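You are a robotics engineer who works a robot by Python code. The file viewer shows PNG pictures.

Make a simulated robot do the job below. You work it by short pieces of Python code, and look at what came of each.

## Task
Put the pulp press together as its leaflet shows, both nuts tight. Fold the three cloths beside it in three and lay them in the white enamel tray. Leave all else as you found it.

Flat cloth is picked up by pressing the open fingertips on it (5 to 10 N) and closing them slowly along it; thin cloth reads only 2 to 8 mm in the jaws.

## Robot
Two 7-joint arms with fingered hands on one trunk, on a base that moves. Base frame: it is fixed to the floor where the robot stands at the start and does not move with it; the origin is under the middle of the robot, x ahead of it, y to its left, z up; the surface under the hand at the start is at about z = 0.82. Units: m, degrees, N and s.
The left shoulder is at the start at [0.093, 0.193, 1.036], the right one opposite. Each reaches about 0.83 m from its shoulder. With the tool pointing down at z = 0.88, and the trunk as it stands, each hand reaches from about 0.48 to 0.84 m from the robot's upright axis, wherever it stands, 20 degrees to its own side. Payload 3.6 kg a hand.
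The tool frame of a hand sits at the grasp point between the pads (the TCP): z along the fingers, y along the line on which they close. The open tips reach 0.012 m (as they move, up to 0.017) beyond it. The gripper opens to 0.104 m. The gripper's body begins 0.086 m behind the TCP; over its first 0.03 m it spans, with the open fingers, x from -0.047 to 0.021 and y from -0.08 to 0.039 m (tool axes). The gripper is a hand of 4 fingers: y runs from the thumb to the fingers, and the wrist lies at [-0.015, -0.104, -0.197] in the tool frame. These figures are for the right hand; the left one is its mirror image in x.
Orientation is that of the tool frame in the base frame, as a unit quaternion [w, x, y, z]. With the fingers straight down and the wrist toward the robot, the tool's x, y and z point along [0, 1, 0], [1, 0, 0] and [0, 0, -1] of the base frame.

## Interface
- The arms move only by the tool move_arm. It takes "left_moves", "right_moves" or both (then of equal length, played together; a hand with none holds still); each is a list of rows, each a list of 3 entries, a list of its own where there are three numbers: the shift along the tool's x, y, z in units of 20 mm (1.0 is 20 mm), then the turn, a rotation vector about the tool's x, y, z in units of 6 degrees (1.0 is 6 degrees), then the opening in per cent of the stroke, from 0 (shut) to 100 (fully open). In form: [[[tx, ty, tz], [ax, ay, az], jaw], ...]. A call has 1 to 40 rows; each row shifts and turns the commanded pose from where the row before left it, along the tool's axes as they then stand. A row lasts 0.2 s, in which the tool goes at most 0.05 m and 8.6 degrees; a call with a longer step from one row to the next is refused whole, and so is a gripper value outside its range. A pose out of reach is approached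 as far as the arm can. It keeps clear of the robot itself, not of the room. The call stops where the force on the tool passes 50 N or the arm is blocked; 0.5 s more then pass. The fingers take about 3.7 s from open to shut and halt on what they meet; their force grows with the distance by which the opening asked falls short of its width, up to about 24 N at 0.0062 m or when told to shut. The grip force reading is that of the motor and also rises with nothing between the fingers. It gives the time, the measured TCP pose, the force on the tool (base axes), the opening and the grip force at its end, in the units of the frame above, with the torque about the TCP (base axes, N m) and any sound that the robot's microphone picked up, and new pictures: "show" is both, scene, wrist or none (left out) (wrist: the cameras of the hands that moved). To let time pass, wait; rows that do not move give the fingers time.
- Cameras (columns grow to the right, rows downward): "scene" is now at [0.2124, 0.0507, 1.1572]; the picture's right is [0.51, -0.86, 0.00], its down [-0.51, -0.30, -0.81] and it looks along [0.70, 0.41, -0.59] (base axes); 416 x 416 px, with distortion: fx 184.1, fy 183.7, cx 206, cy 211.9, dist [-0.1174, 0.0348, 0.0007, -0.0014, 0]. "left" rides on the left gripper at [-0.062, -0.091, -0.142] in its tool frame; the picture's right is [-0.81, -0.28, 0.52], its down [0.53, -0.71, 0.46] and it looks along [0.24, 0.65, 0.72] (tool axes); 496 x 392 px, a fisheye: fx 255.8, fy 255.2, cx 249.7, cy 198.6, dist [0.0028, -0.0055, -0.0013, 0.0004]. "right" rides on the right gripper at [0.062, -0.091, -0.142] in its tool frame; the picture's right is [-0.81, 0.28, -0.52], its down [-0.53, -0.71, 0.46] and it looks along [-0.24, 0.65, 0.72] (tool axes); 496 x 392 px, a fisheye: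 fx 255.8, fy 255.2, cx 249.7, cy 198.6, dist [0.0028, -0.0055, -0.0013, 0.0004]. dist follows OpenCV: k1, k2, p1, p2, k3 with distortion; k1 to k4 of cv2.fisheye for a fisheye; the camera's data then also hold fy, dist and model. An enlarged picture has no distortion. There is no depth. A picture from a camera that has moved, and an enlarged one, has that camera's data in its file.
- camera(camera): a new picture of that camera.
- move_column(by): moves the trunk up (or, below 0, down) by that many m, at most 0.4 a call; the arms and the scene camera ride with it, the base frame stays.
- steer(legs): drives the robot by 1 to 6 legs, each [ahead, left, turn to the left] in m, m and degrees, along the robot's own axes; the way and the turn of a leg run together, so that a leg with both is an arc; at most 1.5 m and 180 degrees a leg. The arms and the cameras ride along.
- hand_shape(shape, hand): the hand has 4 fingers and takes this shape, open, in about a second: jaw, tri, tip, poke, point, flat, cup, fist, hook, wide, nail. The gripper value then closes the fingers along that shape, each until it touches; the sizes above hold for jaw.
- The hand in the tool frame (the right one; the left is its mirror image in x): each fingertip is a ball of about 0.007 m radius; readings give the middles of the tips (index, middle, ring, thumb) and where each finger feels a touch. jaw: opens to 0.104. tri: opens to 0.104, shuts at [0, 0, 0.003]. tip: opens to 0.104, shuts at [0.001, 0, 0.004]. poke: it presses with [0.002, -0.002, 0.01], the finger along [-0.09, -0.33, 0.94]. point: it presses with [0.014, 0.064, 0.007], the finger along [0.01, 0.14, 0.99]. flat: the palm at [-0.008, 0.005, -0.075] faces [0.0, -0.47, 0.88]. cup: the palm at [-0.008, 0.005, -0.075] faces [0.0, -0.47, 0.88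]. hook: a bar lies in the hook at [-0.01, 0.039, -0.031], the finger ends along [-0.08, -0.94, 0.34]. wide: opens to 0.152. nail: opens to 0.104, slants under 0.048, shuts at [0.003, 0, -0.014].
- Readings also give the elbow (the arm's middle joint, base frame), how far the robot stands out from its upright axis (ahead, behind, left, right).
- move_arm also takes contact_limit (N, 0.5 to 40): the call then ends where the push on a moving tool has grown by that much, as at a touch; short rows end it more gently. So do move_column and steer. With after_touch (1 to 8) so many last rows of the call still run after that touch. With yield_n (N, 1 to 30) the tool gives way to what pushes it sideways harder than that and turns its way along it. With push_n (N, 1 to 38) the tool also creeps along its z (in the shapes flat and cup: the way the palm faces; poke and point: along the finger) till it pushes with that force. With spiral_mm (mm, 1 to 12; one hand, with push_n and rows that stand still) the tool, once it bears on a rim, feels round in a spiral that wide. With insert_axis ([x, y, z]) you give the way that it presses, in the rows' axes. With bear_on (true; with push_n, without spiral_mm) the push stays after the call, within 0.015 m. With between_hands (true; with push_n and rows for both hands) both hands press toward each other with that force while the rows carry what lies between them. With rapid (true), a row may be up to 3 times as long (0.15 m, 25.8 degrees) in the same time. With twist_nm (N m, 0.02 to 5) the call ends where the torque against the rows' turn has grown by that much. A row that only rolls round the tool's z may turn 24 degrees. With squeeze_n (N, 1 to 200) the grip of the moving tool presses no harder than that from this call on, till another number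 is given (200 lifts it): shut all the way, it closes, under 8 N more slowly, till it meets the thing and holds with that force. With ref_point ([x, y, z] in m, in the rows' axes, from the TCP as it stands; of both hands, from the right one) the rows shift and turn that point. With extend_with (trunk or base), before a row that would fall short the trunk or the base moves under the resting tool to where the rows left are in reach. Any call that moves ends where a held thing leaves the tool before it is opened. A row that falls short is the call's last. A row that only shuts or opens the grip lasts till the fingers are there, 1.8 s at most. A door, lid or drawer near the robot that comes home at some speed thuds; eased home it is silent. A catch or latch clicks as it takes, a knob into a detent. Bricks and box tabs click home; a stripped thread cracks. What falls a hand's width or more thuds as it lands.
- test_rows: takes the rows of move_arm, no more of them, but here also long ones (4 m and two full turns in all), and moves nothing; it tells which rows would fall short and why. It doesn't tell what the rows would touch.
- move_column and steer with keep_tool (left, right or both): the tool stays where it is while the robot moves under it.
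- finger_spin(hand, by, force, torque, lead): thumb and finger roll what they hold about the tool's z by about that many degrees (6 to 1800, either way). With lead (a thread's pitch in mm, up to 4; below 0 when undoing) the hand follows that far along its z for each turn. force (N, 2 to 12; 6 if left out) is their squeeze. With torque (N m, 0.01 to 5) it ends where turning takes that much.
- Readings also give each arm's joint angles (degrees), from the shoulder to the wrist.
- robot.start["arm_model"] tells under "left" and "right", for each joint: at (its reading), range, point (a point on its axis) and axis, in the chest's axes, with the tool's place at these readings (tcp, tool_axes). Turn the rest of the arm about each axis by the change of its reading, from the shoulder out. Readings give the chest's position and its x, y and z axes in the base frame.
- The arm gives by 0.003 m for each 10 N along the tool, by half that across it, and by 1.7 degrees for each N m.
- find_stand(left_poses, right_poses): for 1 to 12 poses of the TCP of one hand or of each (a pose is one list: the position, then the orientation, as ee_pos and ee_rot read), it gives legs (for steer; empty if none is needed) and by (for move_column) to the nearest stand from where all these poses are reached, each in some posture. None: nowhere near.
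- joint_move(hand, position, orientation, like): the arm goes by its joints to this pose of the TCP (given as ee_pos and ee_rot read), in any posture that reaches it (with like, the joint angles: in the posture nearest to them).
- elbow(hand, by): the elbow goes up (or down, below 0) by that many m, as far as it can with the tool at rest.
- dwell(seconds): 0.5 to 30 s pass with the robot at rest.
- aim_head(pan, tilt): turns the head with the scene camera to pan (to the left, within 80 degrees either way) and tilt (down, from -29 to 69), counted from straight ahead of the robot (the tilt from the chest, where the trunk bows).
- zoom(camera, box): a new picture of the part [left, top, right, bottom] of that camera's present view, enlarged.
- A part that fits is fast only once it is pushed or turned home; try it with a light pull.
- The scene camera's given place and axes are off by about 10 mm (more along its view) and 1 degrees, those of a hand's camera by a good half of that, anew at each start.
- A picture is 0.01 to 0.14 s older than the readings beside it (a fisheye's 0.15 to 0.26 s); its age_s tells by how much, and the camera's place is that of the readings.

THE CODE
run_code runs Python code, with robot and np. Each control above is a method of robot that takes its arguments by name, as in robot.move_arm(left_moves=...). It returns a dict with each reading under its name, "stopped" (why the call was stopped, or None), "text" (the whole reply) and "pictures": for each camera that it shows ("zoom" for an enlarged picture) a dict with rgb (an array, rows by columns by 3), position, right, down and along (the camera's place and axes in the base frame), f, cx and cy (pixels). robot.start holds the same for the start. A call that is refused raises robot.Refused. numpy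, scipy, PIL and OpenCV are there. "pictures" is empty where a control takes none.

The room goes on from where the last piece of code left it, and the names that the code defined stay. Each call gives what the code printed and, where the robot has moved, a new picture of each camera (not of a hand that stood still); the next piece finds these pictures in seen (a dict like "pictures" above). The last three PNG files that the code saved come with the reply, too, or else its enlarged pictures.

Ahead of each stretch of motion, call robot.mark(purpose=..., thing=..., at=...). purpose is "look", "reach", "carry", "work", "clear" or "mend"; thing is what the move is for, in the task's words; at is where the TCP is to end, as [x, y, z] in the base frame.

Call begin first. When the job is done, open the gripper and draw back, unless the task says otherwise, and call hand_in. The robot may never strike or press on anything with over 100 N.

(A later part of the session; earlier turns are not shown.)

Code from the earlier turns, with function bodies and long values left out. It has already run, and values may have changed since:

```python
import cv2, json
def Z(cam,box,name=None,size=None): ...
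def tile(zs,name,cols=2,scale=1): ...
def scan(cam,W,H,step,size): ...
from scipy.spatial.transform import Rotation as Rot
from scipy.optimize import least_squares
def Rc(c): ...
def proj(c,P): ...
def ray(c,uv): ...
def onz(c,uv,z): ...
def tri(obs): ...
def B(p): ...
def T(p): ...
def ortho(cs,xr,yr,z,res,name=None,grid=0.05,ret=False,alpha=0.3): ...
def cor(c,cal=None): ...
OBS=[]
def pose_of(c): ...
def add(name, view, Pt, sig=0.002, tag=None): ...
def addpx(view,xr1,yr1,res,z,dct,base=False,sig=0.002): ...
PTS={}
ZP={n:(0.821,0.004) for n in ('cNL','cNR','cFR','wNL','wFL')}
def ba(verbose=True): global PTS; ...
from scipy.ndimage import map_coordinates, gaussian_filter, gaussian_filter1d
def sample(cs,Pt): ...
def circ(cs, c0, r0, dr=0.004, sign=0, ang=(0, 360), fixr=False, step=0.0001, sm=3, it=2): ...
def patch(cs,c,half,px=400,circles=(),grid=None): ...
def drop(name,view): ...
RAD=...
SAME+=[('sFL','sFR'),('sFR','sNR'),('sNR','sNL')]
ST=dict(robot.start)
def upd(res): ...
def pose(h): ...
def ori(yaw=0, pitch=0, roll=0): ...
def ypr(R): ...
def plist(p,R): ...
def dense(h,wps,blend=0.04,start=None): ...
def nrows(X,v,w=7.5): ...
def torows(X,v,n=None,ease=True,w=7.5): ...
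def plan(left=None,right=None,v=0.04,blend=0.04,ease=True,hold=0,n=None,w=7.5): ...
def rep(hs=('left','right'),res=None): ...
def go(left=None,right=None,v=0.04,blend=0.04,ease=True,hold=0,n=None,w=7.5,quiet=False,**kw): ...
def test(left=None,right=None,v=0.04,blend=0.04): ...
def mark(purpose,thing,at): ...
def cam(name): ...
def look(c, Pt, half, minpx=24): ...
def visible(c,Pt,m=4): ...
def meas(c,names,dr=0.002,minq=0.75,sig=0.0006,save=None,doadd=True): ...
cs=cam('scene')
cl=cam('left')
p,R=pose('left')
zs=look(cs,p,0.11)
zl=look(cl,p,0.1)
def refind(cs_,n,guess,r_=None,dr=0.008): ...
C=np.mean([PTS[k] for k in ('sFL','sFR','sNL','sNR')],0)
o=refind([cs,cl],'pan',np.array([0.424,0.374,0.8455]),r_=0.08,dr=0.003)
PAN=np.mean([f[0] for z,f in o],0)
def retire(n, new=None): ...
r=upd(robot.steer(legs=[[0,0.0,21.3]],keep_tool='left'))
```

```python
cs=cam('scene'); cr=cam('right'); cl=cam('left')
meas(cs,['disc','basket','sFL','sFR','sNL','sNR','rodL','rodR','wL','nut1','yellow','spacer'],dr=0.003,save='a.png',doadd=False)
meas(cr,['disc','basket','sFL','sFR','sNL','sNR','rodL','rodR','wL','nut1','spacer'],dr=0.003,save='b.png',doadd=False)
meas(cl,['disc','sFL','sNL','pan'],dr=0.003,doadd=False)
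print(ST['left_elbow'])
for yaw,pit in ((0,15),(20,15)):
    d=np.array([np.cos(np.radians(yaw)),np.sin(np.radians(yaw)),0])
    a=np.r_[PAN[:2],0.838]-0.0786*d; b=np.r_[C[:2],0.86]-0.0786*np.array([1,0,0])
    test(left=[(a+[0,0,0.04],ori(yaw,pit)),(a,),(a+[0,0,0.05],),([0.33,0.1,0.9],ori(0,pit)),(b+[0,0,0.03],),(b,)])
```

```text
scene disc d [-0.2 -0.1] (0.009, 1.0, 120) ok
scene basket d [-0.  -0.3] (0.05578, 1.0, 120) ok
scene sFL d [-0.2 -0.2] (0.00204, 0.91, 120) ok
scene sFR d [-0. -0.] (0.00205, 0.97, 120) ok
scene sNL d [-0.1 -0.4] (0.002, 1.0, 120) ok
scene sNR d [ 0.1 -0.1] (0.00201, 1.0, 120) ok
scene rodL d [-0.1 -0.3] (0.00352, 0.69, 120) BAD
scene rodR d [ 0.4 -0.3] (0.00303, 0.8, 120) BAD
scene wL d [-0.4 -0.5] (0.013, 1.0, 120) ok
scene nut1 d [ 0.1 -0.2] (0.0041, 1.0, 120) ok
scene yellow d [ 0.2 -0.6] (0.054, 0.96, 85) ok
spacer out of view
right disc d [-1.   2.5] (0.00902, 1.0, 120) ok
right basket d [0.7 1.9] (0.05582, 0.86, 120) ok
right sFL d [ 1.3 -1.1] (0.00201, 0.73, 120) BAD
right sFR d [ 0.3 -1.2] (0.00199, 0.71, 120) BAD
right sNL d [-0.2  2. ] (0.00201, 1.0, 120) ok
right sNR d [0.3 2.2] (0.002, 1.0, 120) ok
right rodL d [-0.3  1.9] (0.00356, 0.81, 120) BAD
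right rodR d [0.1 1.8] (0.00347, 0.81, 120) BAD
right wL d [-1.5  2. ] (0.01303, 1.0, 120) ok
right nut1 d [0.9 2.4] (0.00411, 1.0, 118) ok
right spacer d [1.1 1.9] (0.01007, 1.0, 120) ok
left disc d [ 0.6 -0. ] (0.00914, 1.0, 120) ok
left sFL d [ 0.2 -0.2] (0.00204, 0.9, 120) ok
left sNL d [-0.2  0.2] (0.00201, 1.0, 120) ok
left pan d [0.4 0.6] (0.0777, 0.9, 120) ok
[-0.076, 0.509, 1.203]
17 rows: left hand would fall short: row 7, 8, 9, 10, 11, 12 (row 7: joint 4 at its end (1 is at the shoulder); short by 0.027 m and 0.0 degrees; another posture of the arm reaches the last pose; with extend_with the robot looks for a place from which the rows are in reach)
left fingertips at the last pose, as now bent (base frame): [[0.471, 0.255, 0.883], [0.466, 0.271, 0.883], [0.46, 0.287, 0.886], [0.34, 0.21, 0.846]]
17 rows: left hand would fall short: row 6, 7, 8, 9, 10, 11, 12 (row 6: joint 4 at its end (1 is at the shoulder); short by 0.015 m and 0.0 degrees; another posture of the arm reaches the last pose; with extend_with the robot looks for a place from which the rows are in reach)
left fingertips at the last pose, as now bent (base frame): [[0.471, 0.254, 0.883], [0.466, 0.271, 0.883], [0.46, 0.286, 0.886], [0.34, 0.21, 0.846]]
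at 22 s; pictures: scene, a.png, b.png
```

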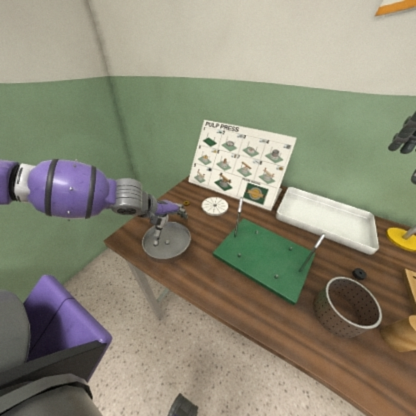

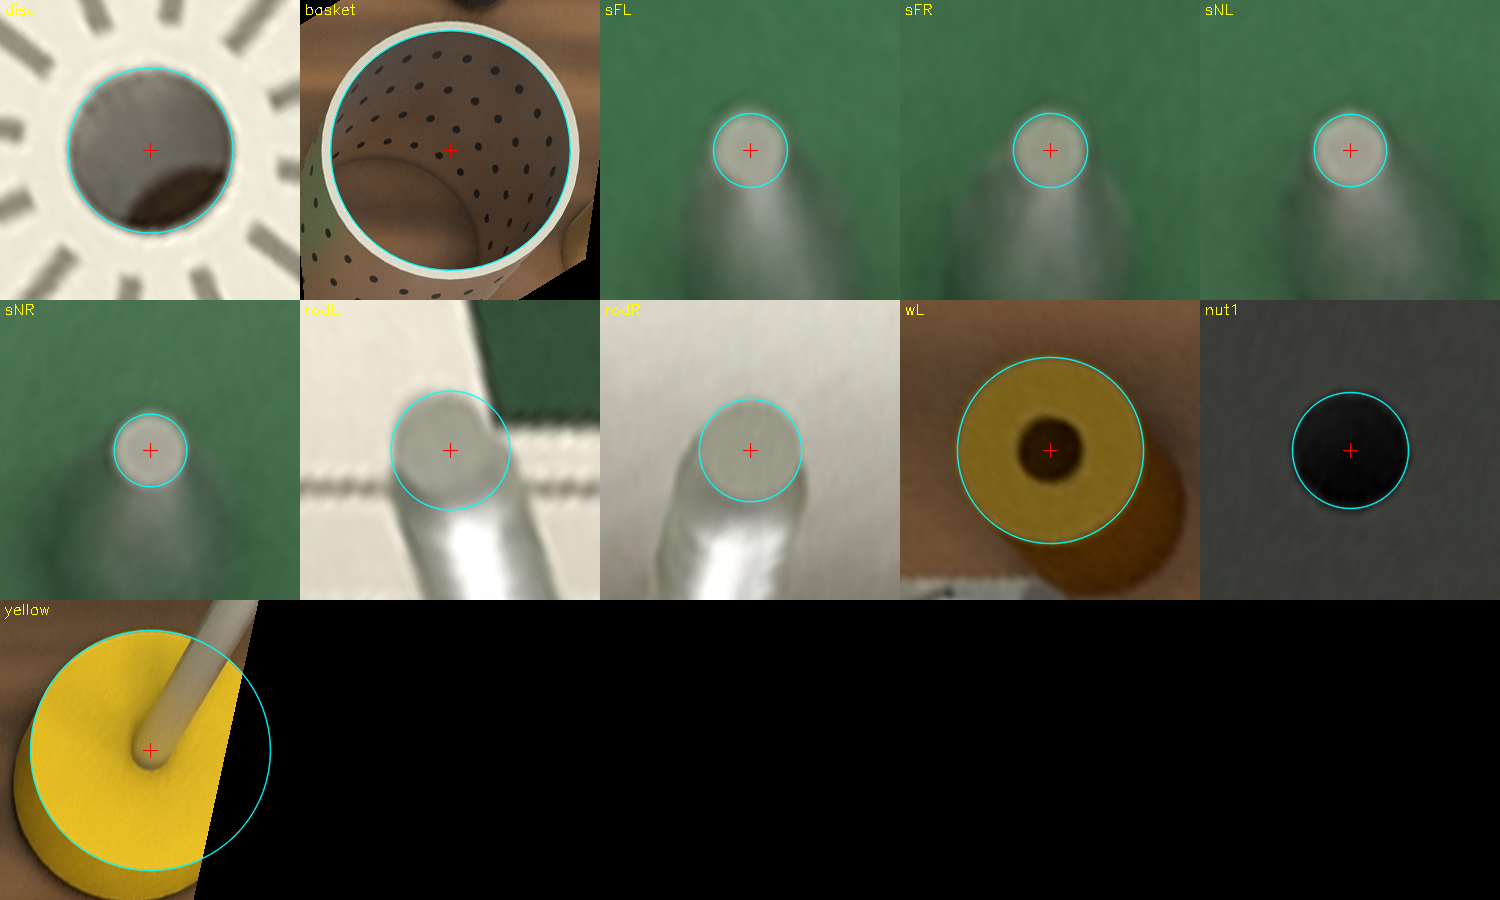

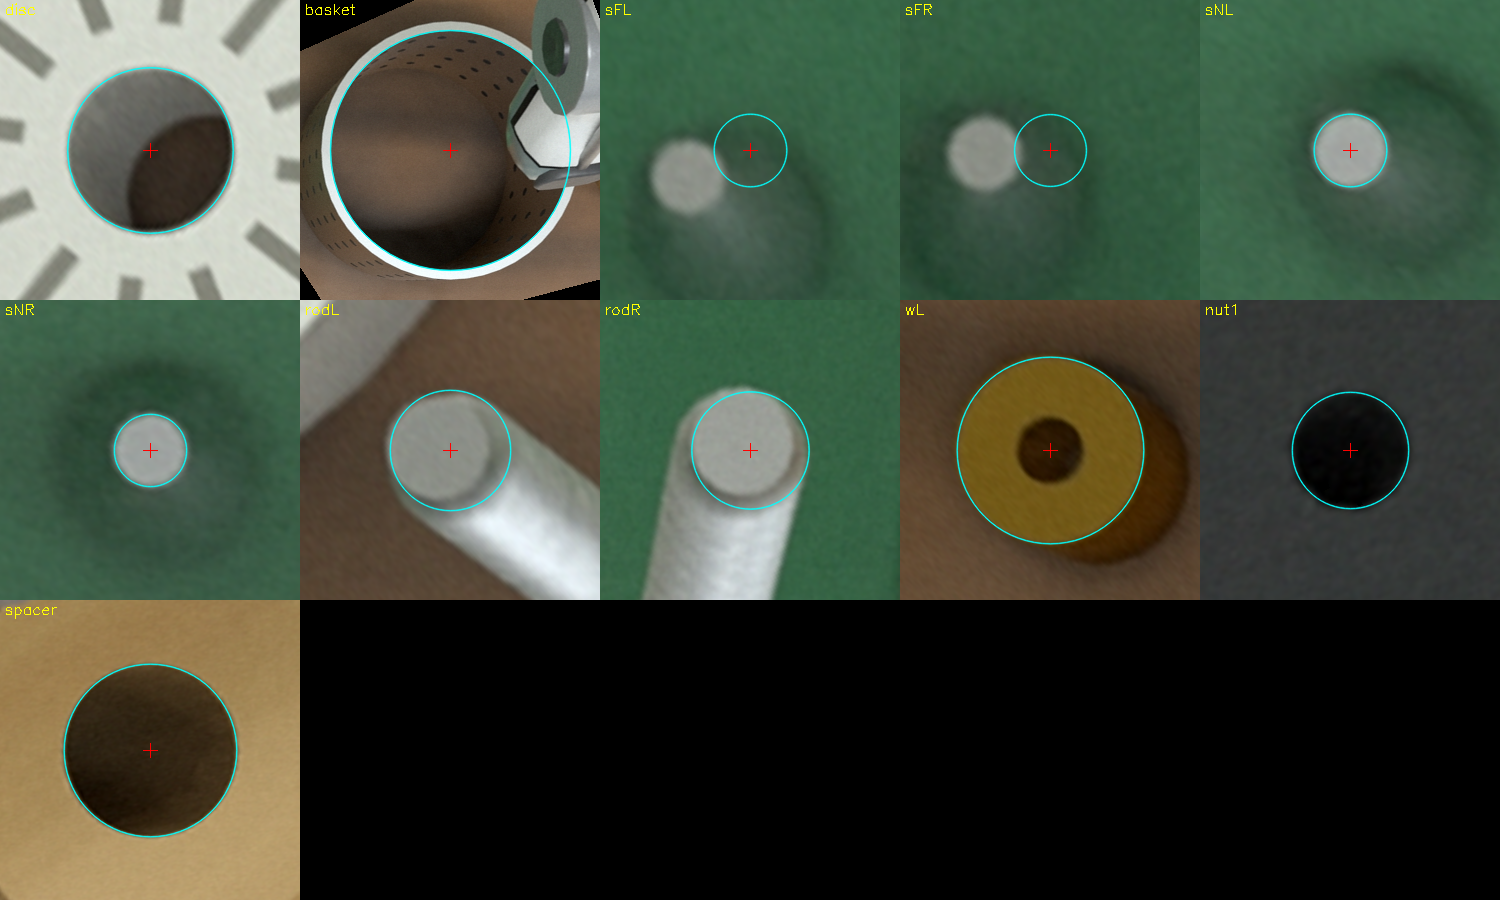

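```python
RAD.update(rodL=0.003,rodR=0.003)
import io,contextlib
def quiet(f,*a,**k):
    with contextlib.redirect_stdout(io.StringIO()): return f(*a,**k)
quiet(meas,cs,['disc','basket','sFL','sFR','sNL','sNR','wL','nut1'],dr=0.003)
quiet(meas,cr,['disc','basket','sNL','sNR','wL','nut1','spacer'],dr=0.003)
quiet(meas,cl,['disc','sFL','sNL'],dr=0.003)
ba(False)
meas(cr,['sFL','sFR','rodL','rodR'],dr=0.001,save='a.png')
meas(cs,['rodL','rodR'],dr=0.001,save='b.png')
ba(['disc','basket','rodL','rodR','sNL','sNR','sFL','spacer','nut1','wL','barF','barN'])
C=np.mean([PTS[k] for k in ('sFL','sFR','sNL','sNR')],0); print(C)
o=refind([cs,cl],'pan',PAN,r_=0.08,dr=0.002); PAN=np.mean([f[0] for z,f in o],0)
def hd(yaw): return np.array([np.cos(np.radians(yaw)),np.sin(np.radians(yaw)),0])
for y0,y1,pit in ((-10,-25,15),(0,-25,15),(-25,-25,15)):
    a=np.r_[PAN[:2],0.838]-0.0786*hd(y0); b=np.r_[C[:2],0.86]-0.0786*hd(y1)
    test(left=[(a+[0,0,0.04],ori(y0,pit)),(a,),(a+[0,0,0.05],),(np.array([0.44,0.19,0.9])-0.0786*hd(-32),ori(-32,pit)),(np.array([0.48,0.085,0.9])-0.0786*hd(y1),ori(y1,pit)),(b+[0,0,0.03],),(b,)],blend=0.02)
```

```text
right sFL d [-0.2  1.3] (0.00201, 1.0, 120) ok
right sFR d [0.1 1.3] (0.00201, 1.0, 120) ok
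right rodL d [0.2 1.6] (0.00354, 0.84, 120) BAD
right rodR d [0.3 1.3] (0.0035, 0.76, 120) BAD
scene rodL d [ 0.  -0.1] (0.00351, 0.67, 120) BAD
scene rodR d [ 0.  -0.4] (0.00302, 0.77, 120) ok
scene [-11.4   6.7  -3.7] [-0.5  -0.58 -0.13] sd [0.5 1.1 0.8]
left [ 1.8 -4.4 -0.7] [-0.58 -0.12  0.45] sd [0.8 1.1 0.9]
right [ 2.6 -5.2  7.9] [-0.29 -0.51  0.31] sd [1.1 0.8 0.9]
barF [ 0.6971 -0.3639  0.8357] sd [1.1 1.5 1.3] res [('s', 0.3), ('s', 0.2), ('l', 0.3), ('r', 0.5), ('s', 0.1)]
barN [ 0.4721 -0.3626  0.8358] sd [0.7 1.2 1.3] res [('s', 0.3), ('s', 0.3), ('r', 0.7), ('s', 0.2)]
basket [ 0.4697 -0.1573  0.8998] sd [0.6 0.8 1.3] res [('l', 0.7), ('s', 0.2), ('s', 0.1), ('r', 0.3), ('s', 0.2), ('s', 0.4), ('r', 0.5)]
disc [0.6793 0.332  0.8307] sd [1.  1.  1.3] res [('s', 0.2), ('l', 0.2), ('l', 0.2), ('s', 0.3), ('s', 0.3), ('r', 0.8), ('l', 0.3)]
nut1 [ 0.624  -0.2125  0.8386] sd [0.8 1.1 1.3] res [('s', 0.1), ('s', 0.0), ('l', 0.2), ('r', 0.2), ('s', 0.1), ('r', 0.7)]
rodL [0.5545 0.183  1.0087] sd [1.  1.1 1.4] res [('s', 0.8), ('l', 0.2)]
rodR [ 0.5312 -0.0395  1.0086] sd [0.7 0.9 1.3] res [('s', 0.4), ('l', 0.3), ('r', 0.5), ('s', 0.3)]
sFL [0.6104 0.1264 0.8523] sd [0.7 0.9 1.3] res [('s', 0.1), ('l', 0.4), ('r', 1.0), ('l', 0.2), ('s', 0.2), ('l', 0.2), ('r', 1.0)]
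sNL [0.489  0.1393 0.8521] sd [0.6 0.8 1.3] res [('s', 0.2), ('l', 0.2), ('l', 0.1), ('s', 0.2), ('s', 0.4), ('r', 0.8), ('l', 0.1)]
sNR [0.4761 0.0179 0.8521] sd [0.6 0.7 1.3] res [('s', 0.1), ('l', 0.1), ('r', 0.3), ('s', 0.1), ('s', 0.1), ('r', 1.0)]
spacer [ 0.4743 -0.2837  0.9098] sd [0.6 1.  1.3] res [('s', 0.1), ('s', 0.2), ('l', 0.1), ('r', 0.1), ('s', 0.1), ('r', 0.4)]
wL [0.6308 0.4434 0.829 ] sd [1.2 1.2 1.4] res [('s', 0.1), ('l', 0.3), ('s', 0.1), ('s', 0.2), ('r', 0.7)]
[0.54326216 0.07221514 0.8521854 ]
scene [0.4245 0.3743 0.8455] (0.08023, 0.96, 120)
left [0.4246 0.3753 0.8455] (0.08058, 0.89, 120)
16 rows: every row is in reach
left fingertips at the last pose, as now bent (base frame): [[0.468, 0.259, 0.883], [0.471, 0.276, 0.883], [0.472, 0.293, 0.886], [0.331, 0.274, 0.846]]
16 rows: every row is in reach
left fingertips at the last pose, as now bent (base frame): [[0.468, 0.259, 0.883], [0.47, 0.276, 0.883], [0.472, 0.293, 0.886], [0.331, 0.274, 0.846]]
18 rows: every row is in reach
left fingertips at the last pose, as now bent (base frame): [[0.469, 0.259, 0.883], [0.471, 0.276, 0.883], [0.472, 0.293, 0.886], [0.331, 0.274, 0.846]]
at 22 s; pictures: scene, a.png, b.png
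```

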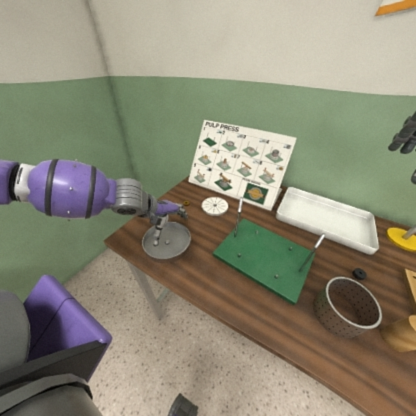

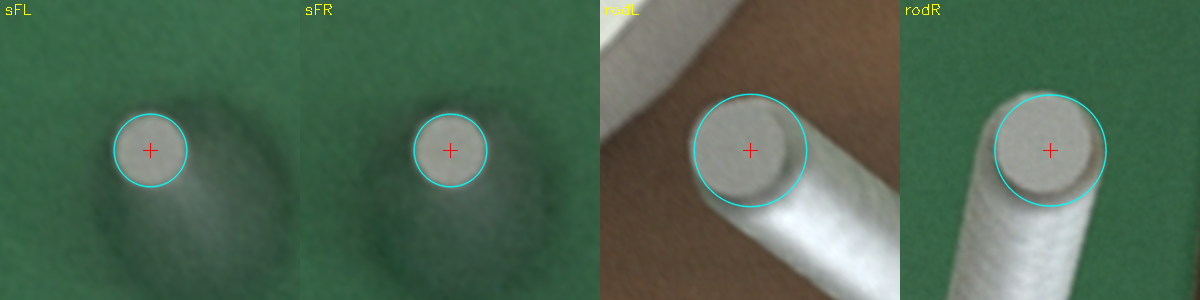

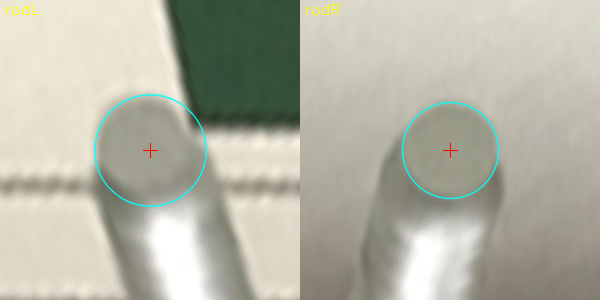

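```python
Y0=-12; Rg=ori(Y0,15); side=Rg.apply([1,0,0])
a=np.r_[PAN[:2],0.839]-0.0788*hd(Y0)-0.003*side
mark('reach','drip pan',a)
r=go(left=[([0.40,0.38,0.885],ori(-6,8),45),(a+[0,0,0.035],Rg,14)],v=0.012,blend=0.02,hold=3)
print(ST['left_fingertips'])
cs=cam('scene'); cl=cam('left'); p,R=pose('left')
tile([look(cs,p+[0,0,0.02],0.07),look(cl,p,0.05)],'a.png',2,1.4)
print(np.round(p+R.apply(ST['left_fingertips']),4),a)
```

```text
left p [0.3467 0.3884 0.874 ] ypr [-11.9  14.9   0.1] F [ 0.3 -0.3  1. ] M [0.07 0.13 0.03] gap 0.0207 grip 0.1 wide q [118.1, 114.9, -128.2, 126.2, 43.7, -12.2, 25.5]
t 25.3 stopped: None | ['left_mean force: [0.23, -0.04, 0.77]', 'right_mean force: [0.1, 0.2, -0.08]', "left joints allow a turn about the tool's z of: [0.0, -30.0]"]
[[-0.0058, 0.0168, 0.0039], [0.0108, 0.0174, 0.0029], [0.0273, 0.018, -0.001], [0.0002, -0.0181, 0.0032]]
[[0.3623 0.3792 0.8745]
 [0.3661 0.3954 0.8757]
 [0.3691 0.4116 0.8796]
 [0.3304 0.392  0.8663]] [0.34682246 0.38826696 0.839     ]
at 25 s; pictures: scene, left, a.png
```

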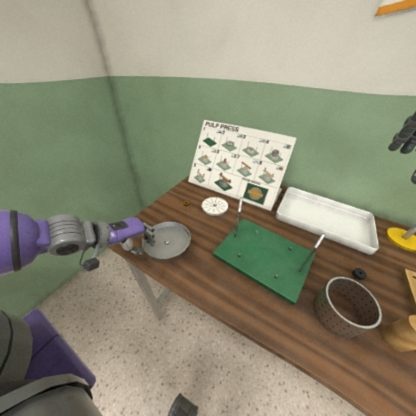

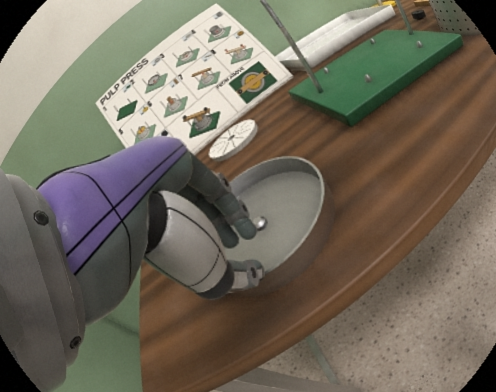

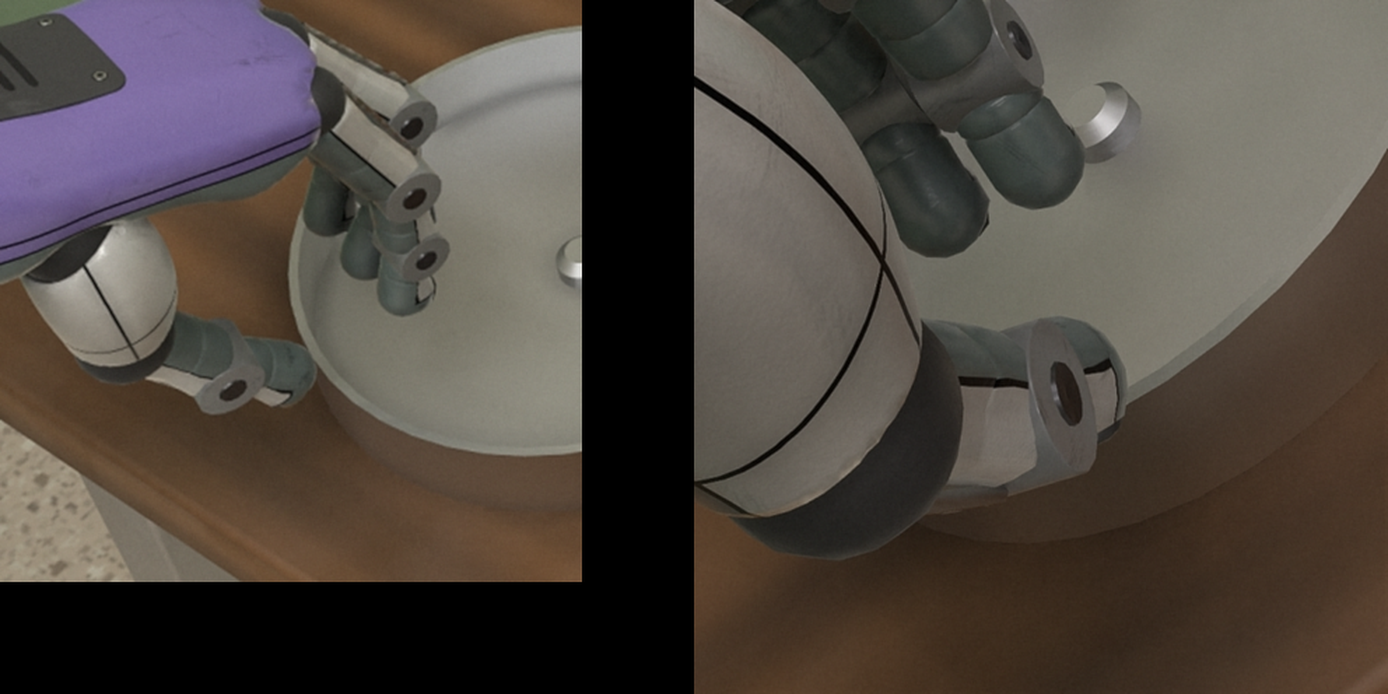

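```python
zs=look(cs,p+[0,0,0.02],0.07); zl=look(cl,p,0.05)
def tri2(*obs):
    P,e=tri([(cor(c),uv) for c,uv in obs]); return T(P),e
for n,u1,u2 in (('thumbIP',(232,390),(1066-694,392)),('indexDIP',(426,260),(1018-694,40)),('indextip',(400,293),(1031-694,155)),('thumbtip',(290,372),(1080-694,372))):
    P,e=tri2((zs,np.array(u1)/1.4),(zl,np.array(u2)/1.4)); print(n,np.round(P,4),e,'tool',np.round(R.inv().apply(P-p),4))
# side view in the plane of the pinch
def plane_view(c,o,ex,ey,half,px=600):
    t=np.linspace(-half,half,px); Pt=o+t[None,:,None]*ex-t[:,None,None]*ey
    return np.nan_to_num(sample([c],Pt)).astype(np.uint8)
zs2=look(cs,p+[0,0,0.03],0.12)
im=plane_view(zs2,p,hd(Y0),np.array([0,0,1.]),0.12)
for k in range(-5,6): cv2.line(im,(0,300+50*k),(600,300+50*k),(0,255,255),1); cv2.line(im,(300+50*k,0),(300+50*k,600),(0,255,255),1)
tile([im,zs2],'a.png',2)
```

```text
thumbIP [0.3158 0.3834 0.8851] [0.0003, 0.0003] tool [-0.0112 -0.0254 -0.0182]
indexDIP [0.3683 0.3679 0.8896] [0.0001, 0.0001] tool [-0.0156  0.0285 -0.0086]
indextip [0.3641 0.3768 0.8756] [0.0006, 0.0006] tool [-0.0078  0.0192  0.0034]
thumbtip [0.3331 0.3865 0.8691] [0.0002, 0.0002] tool [-0.0047 -0.0137  0.0014]
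at 25 s; pictures: a.png
```

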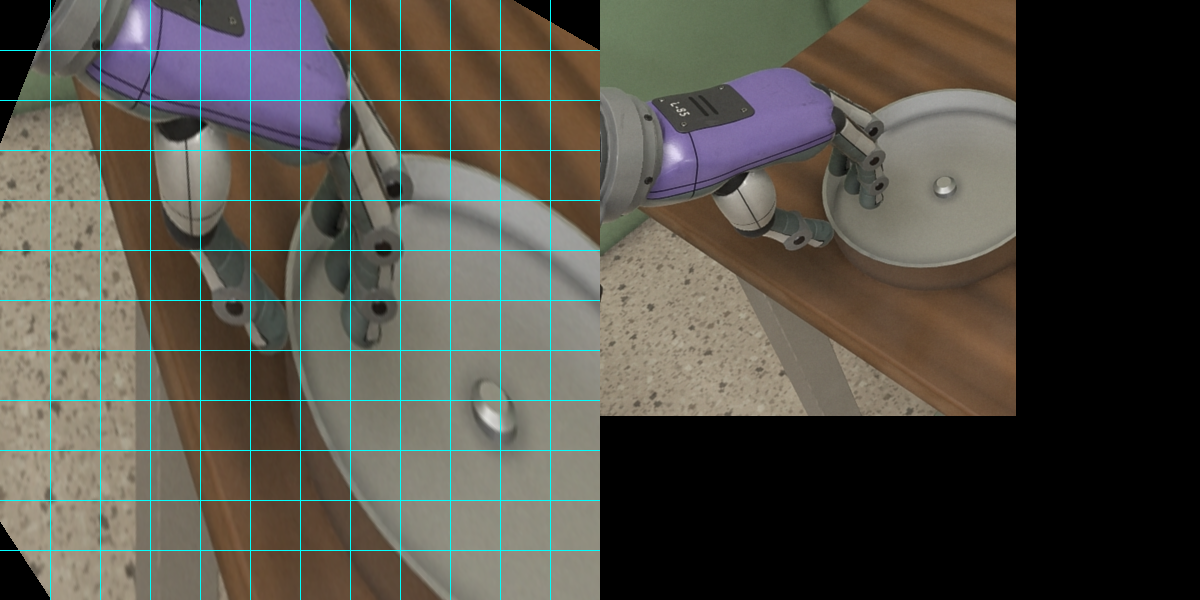

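```python
a[2]=0.8365
r=go(left=[(a,Rg,14)],v=0.012,contact_limit=5)
if not r['stopped']:
    r=go(left=[(None,None,0)],n=1,hold=1); print(ST['left_fingertips'])
    mark('carry','drip pan',np.r_[C[:2],0.856]-0.0788*hd(-25))
    p,R=pose('left')
    r=go(left=[(p+[0,0,0.045],)],v=0.012,hold=2); print(ST['left_fingertips'])
cs=cam('scene'); cl=cam('left'); p,R=pose('left')
zs=look(cs,p+0.07*hd(Y0),0.11); zl=look(cl,p+0.07*hd(Y0),0.1)
tile([zs,zl],'a.png',2,1.4)
```

```text
left p [0.3471 0.3877 0.8369] ypr [-11.8  15.3  -0.3] F [-0.4  0.1  2.6] M [0.05 0.14 0.  ] gap 0.0216 grip 0.0 wide q [129.9, 114.5, -143.1, 121.3, 36.4, -9.8, 28.1]
t 27.4 stopped: None | ['left_touch: [-, -, -, [-0.0041, -0.0206, 0.0127]]', "left joints allow a turn about the tool's z of: [10.0, 0.0]"]
left p [0.347  0.3876 0.8358] ypr [-12.   15.1  -0.3] F [ 0.1 -0.5  0.7] M [0.07 0.1  0.02] gap 0.0012 grip 22.4 wide q [130.0, 114.4, -143.3, 121.2, 36.4, -9.8, 28.1]
t 29.3 stopped: None | ['left_mean force: [0.09, -0.28, 1.03]', 'left_touch: [[-0.0045, 0.0005, 0.002], [0.0083, -0.0003, 0.0009], [0.0297, -0.0011, -0.0024], [0.0005, -0.003, 0.0034]]', 'right_mean force: [0.1, 0.22, -0.08]', "left joints allow a turn about the tool's z of: [10.0, 0.0]"]
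[[-0.0031, 0.0041, 0.0026], [0.0101, 0.004, 0.0028], [0.0267, 0.004, -0.0009], [-0.0004, -0.0071, 0.0019]]
left p [0.3471 0.3876 0.8812] ypr [-12.   15.   -0.1] F [-0.2 -0.2 -2.1] M [0.04 0.2  0.03] gap 0.0006 grip 24.3 wide q [115.0, 114.7, -124.9, 127.1, 43.9, -11.9, 26.6]
t 31.1 stopped: None | ['left_mean force: [-0.06, -0.24, -1.87]', 'left_touch: [[-0.0087, 0.0061, -0.0009], [0.0099, -0.0006, 0.0007], [0.0293, -0.0006, -0.0022], [-0.0025, -0.0028, 0.0042]]', 'right_mean force: [0.11, 0.25, -0.09]', "left joints allow a turn about the tool's z of: [0.0, -30.0]"]
[[-0.0073, 0.0058, 0.004], [0.0101, 0.004, 0.0028], [0.0273, 0.0042, -0.0003], [-0.0029, -0.0073, 0.002]]
at 31 s; pictures: scene, left, a.png
```

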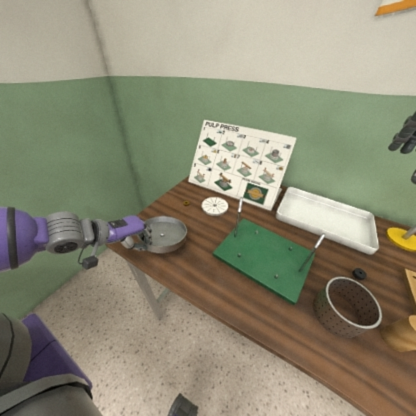

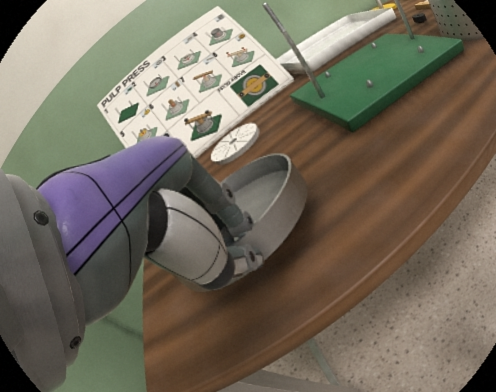

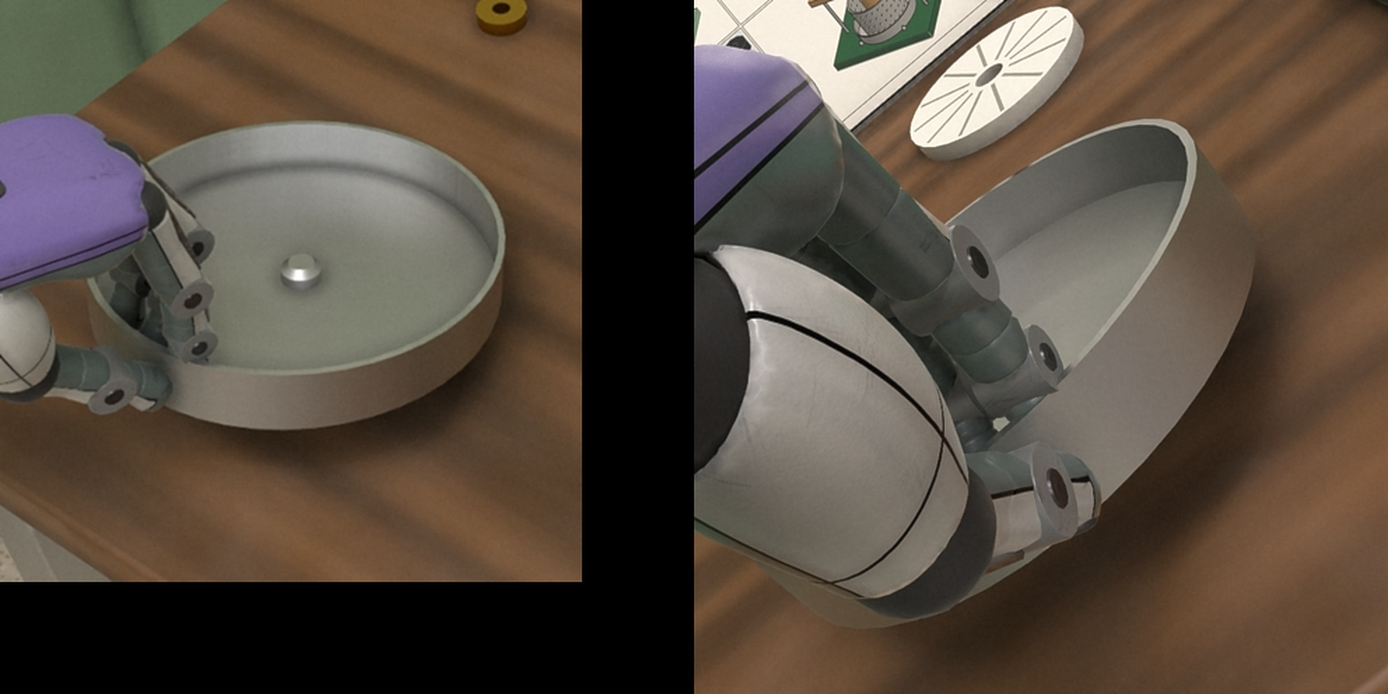

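```python
def cpts(c,n,r_,a):
    n=np.array(n,float)/np.linalg.norm(n); e1=np.cross([0,1,0],n); e1/=np.linalg.norm(e1); e2=np.cross(n,e1)
    return c+r_*(np.cos(a)[:,None]*e1+np.sin(a)[:,None]*e2)
def c3fit(pts,c0,n0,r_,fs=1.0,prior=None):
    a=np.linspace(0,2*np.pi,720,endpoint=False)
    def f(x):
        P=B(cpts(x[:3],[x[3],x[4],1],r_,a)); out=[]
        for z,uv in pts:
            q=proj(cor(z),P); uv=np.array(uv,float)
            j=np.nanargmin(((uv[:,None]-q[None])**2).sum(2),1); t=q[(j+1)%720]-q[j-1]; t/=np.linalg.norm(t,axis=1)[:,None]
            out.append((uv-q[j])[:,0]*t[:,1]-(uv-q[j])[:,1]*t[:,0])
        if prior is not None: out.append(prior(x))
        return np.concatenate(out)
    s=least_squares(f,np.r_[c0,n0[0]/n0[2],n0[1]/n0[2]],loss='cauchy',f_scale=fs,x_scale=[.001,.001,.001,.01,.01],diff_step=None)
    n=np.array([s.x[3],s.x[4],1]); return s.x[:3],n/np.linalg.norm(n),s.fun
def circ3(zs_,c0,n0,r_,win=(5,3,2),prior=None):
    c,n=np.array(c0,float),np.array(n0,float); a=np.linspace(0,2*np.pi,120,endpoint=False)
    for w in win:
        pts=[]
        for z in zs_:
            q=proj(cor(z),B(cpts(c,n,r_,a))); t=np.roll(q,-1,0)-np.roll(q,1,0); t/=np.linalg.norm(t,axis=1)[:,None]; nn=np.c_[t[:,1],-t[:,0]]
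            s=np.arange(-w-2,w+2.01,0.25); U=q[:,None]+nn[:,None]*s[None,:,None]; H,W=z['rgb'].shape[:2]
            ok=(U[...,0]>0).all(1)&(U[...,0]<W-1).all(1)&(U[...,1]>0).all(1)&(U[...,1]<H-1).all(1); U=np.nan_to_num(U)
            v=np.stack([map_coordinates(z['rgb'][...,k].astype(float),[U[...,1],U[...,0]],order=1) for k in range(3)],-1)
            g=np.linalg.norm(gaussian_filter1d(v,2.5,axis=1,order=1),axis=2); g[:,:8]=0; g[:,-8:]=0
            j=g.argmax(1); ok&=(g.max(1)>1.0)&(j>8)&(j<len(s)-9)
            if ok.sum(): pts.append((z,U[np.arange(len(a)),j][ok]))
        c,n,e=c3fit(pts,c,n,r_,0.5,prior)
    return c,n,round(float((abs(e)<0.8).mean()),2),len(e)
def draw(z,circles=(),pts=(),scale=1.4):
    im=cv2.resize(z['rgb'],None,fx=scale,fy=scale,interpolation=cv2.INTER_CUBIC); a=np.linspace(0,2*np.pi,60,endpoint=False)
    cols=[(0,255,255),(255,0,0),(255,255,0),(0,255,0),(255,0,255)]
    for i,(c,n,r_) in enumerate(circles):
        for u in proj(cor(z),B(cpts(np.array(c),n,r_,a))):
            if np.isfinite(u).all() and abs(u).max()<5000: cv2.circle(im,tuple(int(round(x)) for x in (u+0.5)*scale-0.5),1,cols[i%5],-1)
    for P in pts:
        u=proj(cor(z),B(P))[0]
        if np.isfinite(u).all() and abs(u).max()<5000: cv2.drawMarker(im,tuple(int(round(x)) for x in (u+0.5)*scale-0.5),(255,0,0),0,10,1)
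    return im
ps=np.array([(320,121),(430,141),(490,190),(504,245),(480,298),(420,342),(340,368),(270,374),(200,136),(160,152)])/1.4
pl=(np.array([(1160,119),(1190,135),(1197,165),(1180,225),(1140,285),(1100,335),(1060,152),(1000,184),(960,215)])-[694,0])/1.4
c,n,e=c3fit([(zs,ps),(zl,pl)],p+0.078*hd(Y0)+[0,0,0.01],[0,0,1],0.08,3); print(c,n,np.round(e,1))
c,n,q_,N=circ3([zs,zl],c,n,0.08,win=(2,1.5)); print(c,n,q_,N,np.degrees(np.arccos(n[2])))
tile([draw(z,[(c,n,0.08)]) for z in (zs,zl)],'a.png',2)
HC=R.inv().apply(c-p); HN=R.inv().apply(n); print(HC,HN)
```

```text
[0.42823086 0.38968063 0.87656842] [ 0.19890735 -0.00592782  0.98000037] [ 0.8 -2.7 -1.4  0.6  1.3  1.7  1.  -0.  -0.1 -0.6 -0.9 -0.4 -0.6 -1.9  0.1  0.2  2.  -0.3  1.1]
[0.42786055 0.38949448 0.87662574] [0.19413907 0.00119661 0.98097329] 0.96 166 11.194650456073777
[0.01874155 0.07472163 0.02473447] [ 0.04052269  0.43706443 -0.89851689]
at 31 s; pictures: a.png
```

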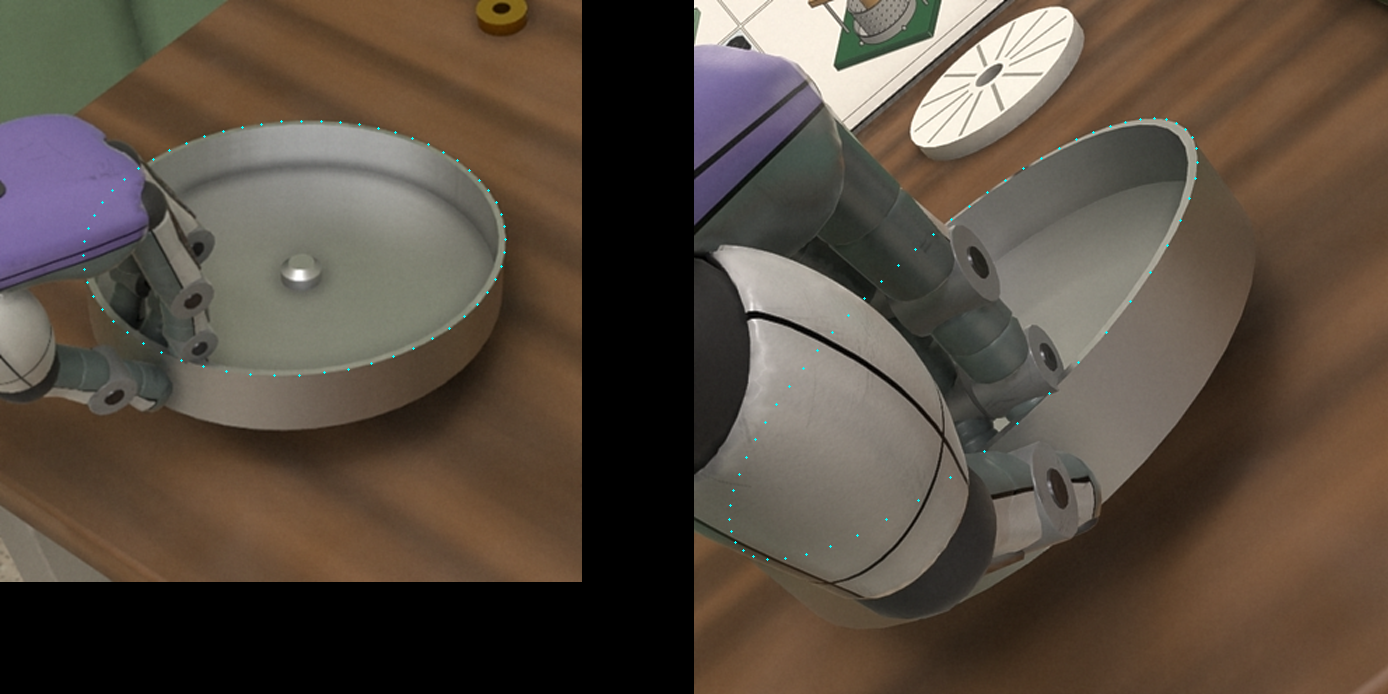

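```python
def level(Rguess,hn,frac=1.0):
    n=Rguess.apply(hn); ax=np.cross(n,[0,0,1]); ang=np.arcsin(np.linalg.norm(ax))
    return Rot.from_rotvec(ax/(np.linalg.norm(ax)+1e-12)*ang*frac)*Rguess
def hp(cen,Rh,hc): return (np.array(cen,float)-Rh.apply(hc),Rh)
for ya,yb in ((-35,-25),(-40,-20)):
    R1=level(ori(-20,15),HN,0.5); R2=level(ori(ya,15),HN,0.7); R3=level(ori(yb,15),HN,1.0)
    W=[hp([0.43,0.33,0.91],R1,HC),hp([0.44,0.19,0.915],R2,HC),hp([0.485,0.085,0.91],R3,HC),hp(np.r_[C[:2],0.893],R3,HC)]
    print(ypr(R3),W[-1][0])
    test(left=W+[hp(np.r_[C[:2],0.864],R3,HC)],v=0.03,blend=0.03)
tile([zs],'a.png',1,0.3)
```

```text
[-25.9  25.9   2.6] [0.46475993 0.0882922  0.88180672]
15 rows: every row is in reach
left fingertips at the last pose, as now bent (base frame): [[0.407, 0.244, 0.853], [0.406, 0.261, 0.853], [0.406, 0.279, 0.857], [0.395, 0.249, 0.849]]
[-20.9  25.9   2.6] [0.46365745 0.08138911 0.88180672]
15 rows: every row is in reach
left fingertips at the last pose, as now bent (base frame): [[0.409, 0.238, 0.853], [0.406, 0.255, 0.853], [0.405, 0.272, 0.857], [0.396, 0.242, 0.849]]
at 31 s; pictures: scene, a.png
```

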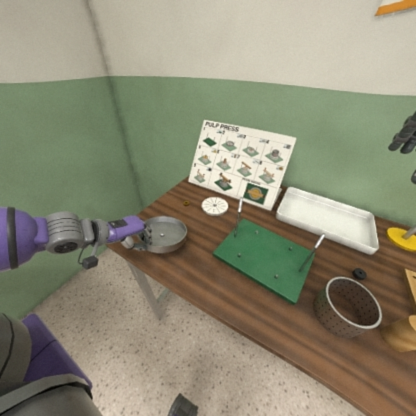

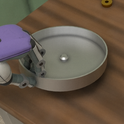

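```python
ya,yb=-35,-24
R1=level(ori(-20,15),HN,0.5); R2=level(ori(ya,15),HN,0.7); R3=level(ori(yb,15),HN,1.0)
W=[hp([0.43,0.33,0.91],R1,HC),hp([0.44,0.19,0.915],R2,HC),hp([0.485,0.085,0.91],R3,HC),hp(np.r_[C[:2],0.89],R3,HC)]
r=go(left=W,v=0.022,blend=0.03,hold=2)
def held(h,hc,hn,r_,half=None,cams=None,win=(6,3,1.5),save='a.png',extra=()):
    p,R=pose(h); c0=p+R.apply(hc); n0=R.apply(hn)
    cs_=[cam(k) for k in (cams or ('scene',h))]
    zz=[look(c,c0,half or r_*1.3) for c in cs_]
    c,n,q_,N=circ3(zz,c0,n0,r_,win)
    print('centre',np.round(c,4),'n',np.round(n,3),'tilt',round(np.degrees(np.arccos(n[2])),1),'q',q_,N,'moved in hand',np.round((c-c0)*1000,1))
    if save: tile([draw(z,[(c,n,r_)]+list(extra)) for z in zz],save,len(zz))
    return c,n,zz
c,n,zz=held('left',HC,HN,0.08,cams=('scene','left','right'))
print(C)
```

```text
left p [0.4642 0.0866 0.8801] ypr [-24.8  26.2   2.4] F [-0.1 -0.1 -1. ] M [0.13 0.34 0.01] gap 0.0003 grip 24.2 wide q [102.1, 52.6, -119.4, 130.0, -16.3, -57.6, 99.6]
t 35.4 stopped: None | ['left_mean force: [0.23, 0.05, -1.42]', 'left_touch: [[-0.0093, 0.0039, -0.0004], [0.0106, 0.0001, 0.0018], [0.0287, 0.0008, -0.0008], [-0.0012, -0.0033, 0.0041]]', 'right_mean force: [0.04, -0.01, 0.06]', "left joints allow a turn about the tool's z of: [310.0, -100.0]"]
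centre [0.543  0.0696 0.8895] n [-0.     0.031  1.   ] tilt 1.8 q 0.77 211 moved in hand [ 0.1 -2.4 -2.1]
[0.54326216 0.07221514 0.8521854 ]
at 35 s; pictures: scene, left
```

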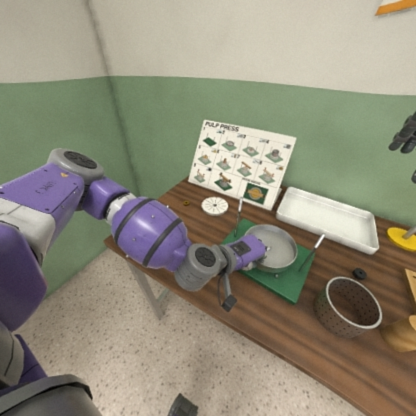

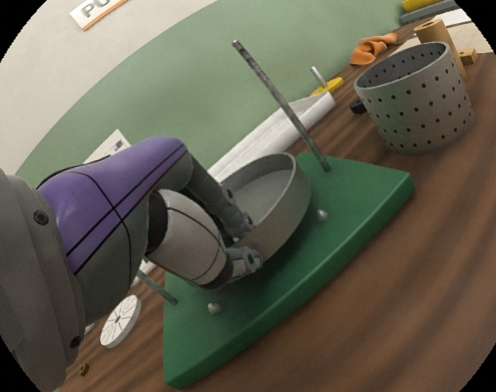

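View /workdir/runs/start0/a.png

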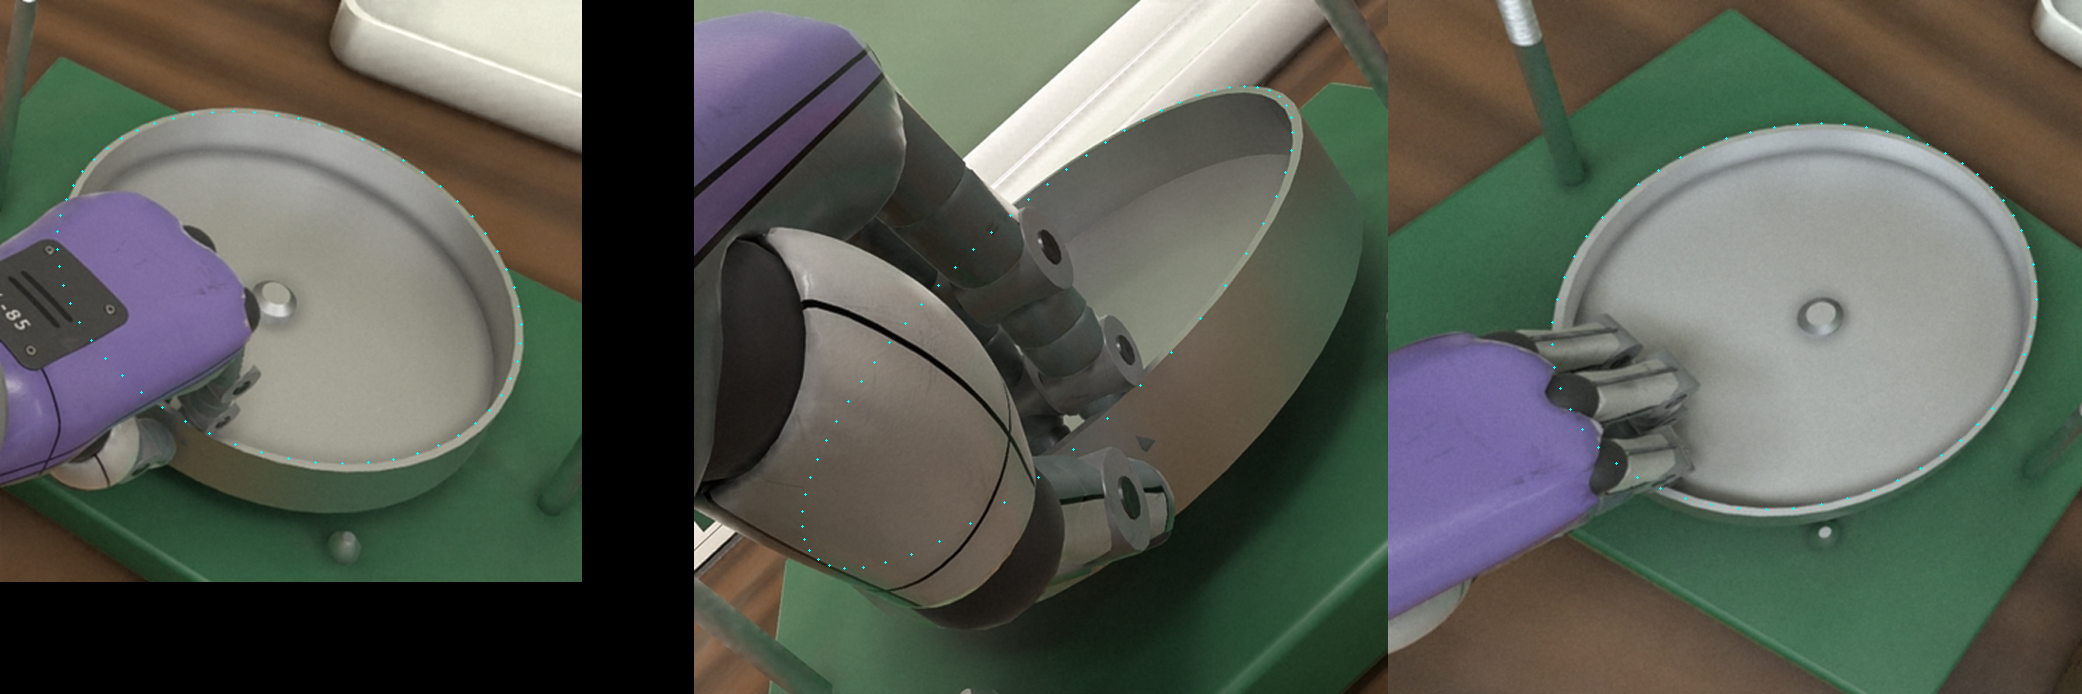

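```python
from scipy.optimize import minimize
def gradims(z,s):
    g=z['rgb'].astype(float)
    return [gaussian_filter(g[...,k],s,order=(0,1)) for k in range(3)],[gaussian_filter(g[...,k],s,order=(1,0)) for k in range(3)]
def cfit(zz,c0,n0,rings,sig=(3,1.8,1.0),fixn=False,cap=12):
    # rings: (radius, offset along the normal); maximise the edge strength across them
    a=np.linspace(0,2*np.pi,150,endpoint=False); n0=np.array(n0,float)
    x=np.r_[np.array(c0)*1000,n0[0]/n0[2]*60,n0[1]/n0[2]*60]; cz=[cor(z) for z in zz]; xn=x[3:].copy()
    for s in sig:
        G=[gradims(z,s) for z in zz]
        def f(x):
            t_=xn if fixn else x[3:]
            n=np.array([t_[0]/60,t_[1]/60,1]); n/=np.linalg.norm(n); tot=0
            for r_,dz in rings:
                P=B(cpts(x[:3]/1000+n*dz,n,r_,a))
                for z,(gx,gy) in zip(cz,G):
                    q=np.nan_to_num(proj(z,P),nan=-50); t=np.roll(q,-1,0)-np.roll(q,1,0); t/=np.linalg.norm(t,axis=1)[:,None]+1e-9
                    v=sum((map_coordinates(gx[k],q.T[::-1],order=1)*t[:,1]-map_coordinates(gy[k],q.T[::-1],order=1)*t[:,0])**2 for k in range(3))
                    tot+=np.tanh(np.sqrt(v)*s/cap).mean()
            return -tot/len(rings)/len(zz)
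        k=3 if fixn else 5
        res=minimize(lambda y:f(np.r_[y,xn] if fixn else y),x[:k],method='Nelder-Mead',options=dict(initial_simplex=np.r_[[x[:k]],x[:k]+np.eye(k)*s*0.4],xatol=0.02,fatol=1e-4,maxfev=500)); x[:k]=res.x
    n=np.array([x[3]/60,x[4]/60,1]); return x[:3]/1000,n/np.linalg.norm(n),round(-res.fun,3)
print(tri2((zz[0],np.array([274,294])/1.4),(zz[2],np.array([432,314])/1.4)))
p,R=pose('left')
for c0,n0 in ((c,n),(p+R.apply(HC),R.apply(HN)),(c+[-0.001,-0.001,-0.001],n)):
    print(cfit(zz,c0,n0,[(0.08,0),(0.0772,0)],sig=(1.8,1.0)))
c,n,q_=cfit(zz,c,n,[(0.08,0),(0.0772,0)],sig=(1.8,1.0))
tile([draw(z,[(c,n,0.08),(c,n,0.0772)],[PTS['sNR']],1.3) for z in zz],'b.png',3)
```

```text
(array([0.54167501, 0.06842991, 0.87600362]), [0.0003, 0.0003])
(array([0.5432697 , 0.06971763, 0.8901232 ]), array([-0.01182567,  0.02546786,  0.99960569]), 0.57)
(array([0.54300367, 0.06901484, 0.89108386]), array([-0.00299818,  0.01055708,  0.99993978]), 0.566)
(array([0.54116273, 0.06803113, 0.89194273]), array([-0.01239829, -0.01341436,  0.99983315]), 0.679)
at 35 s; pictures: b.png
```

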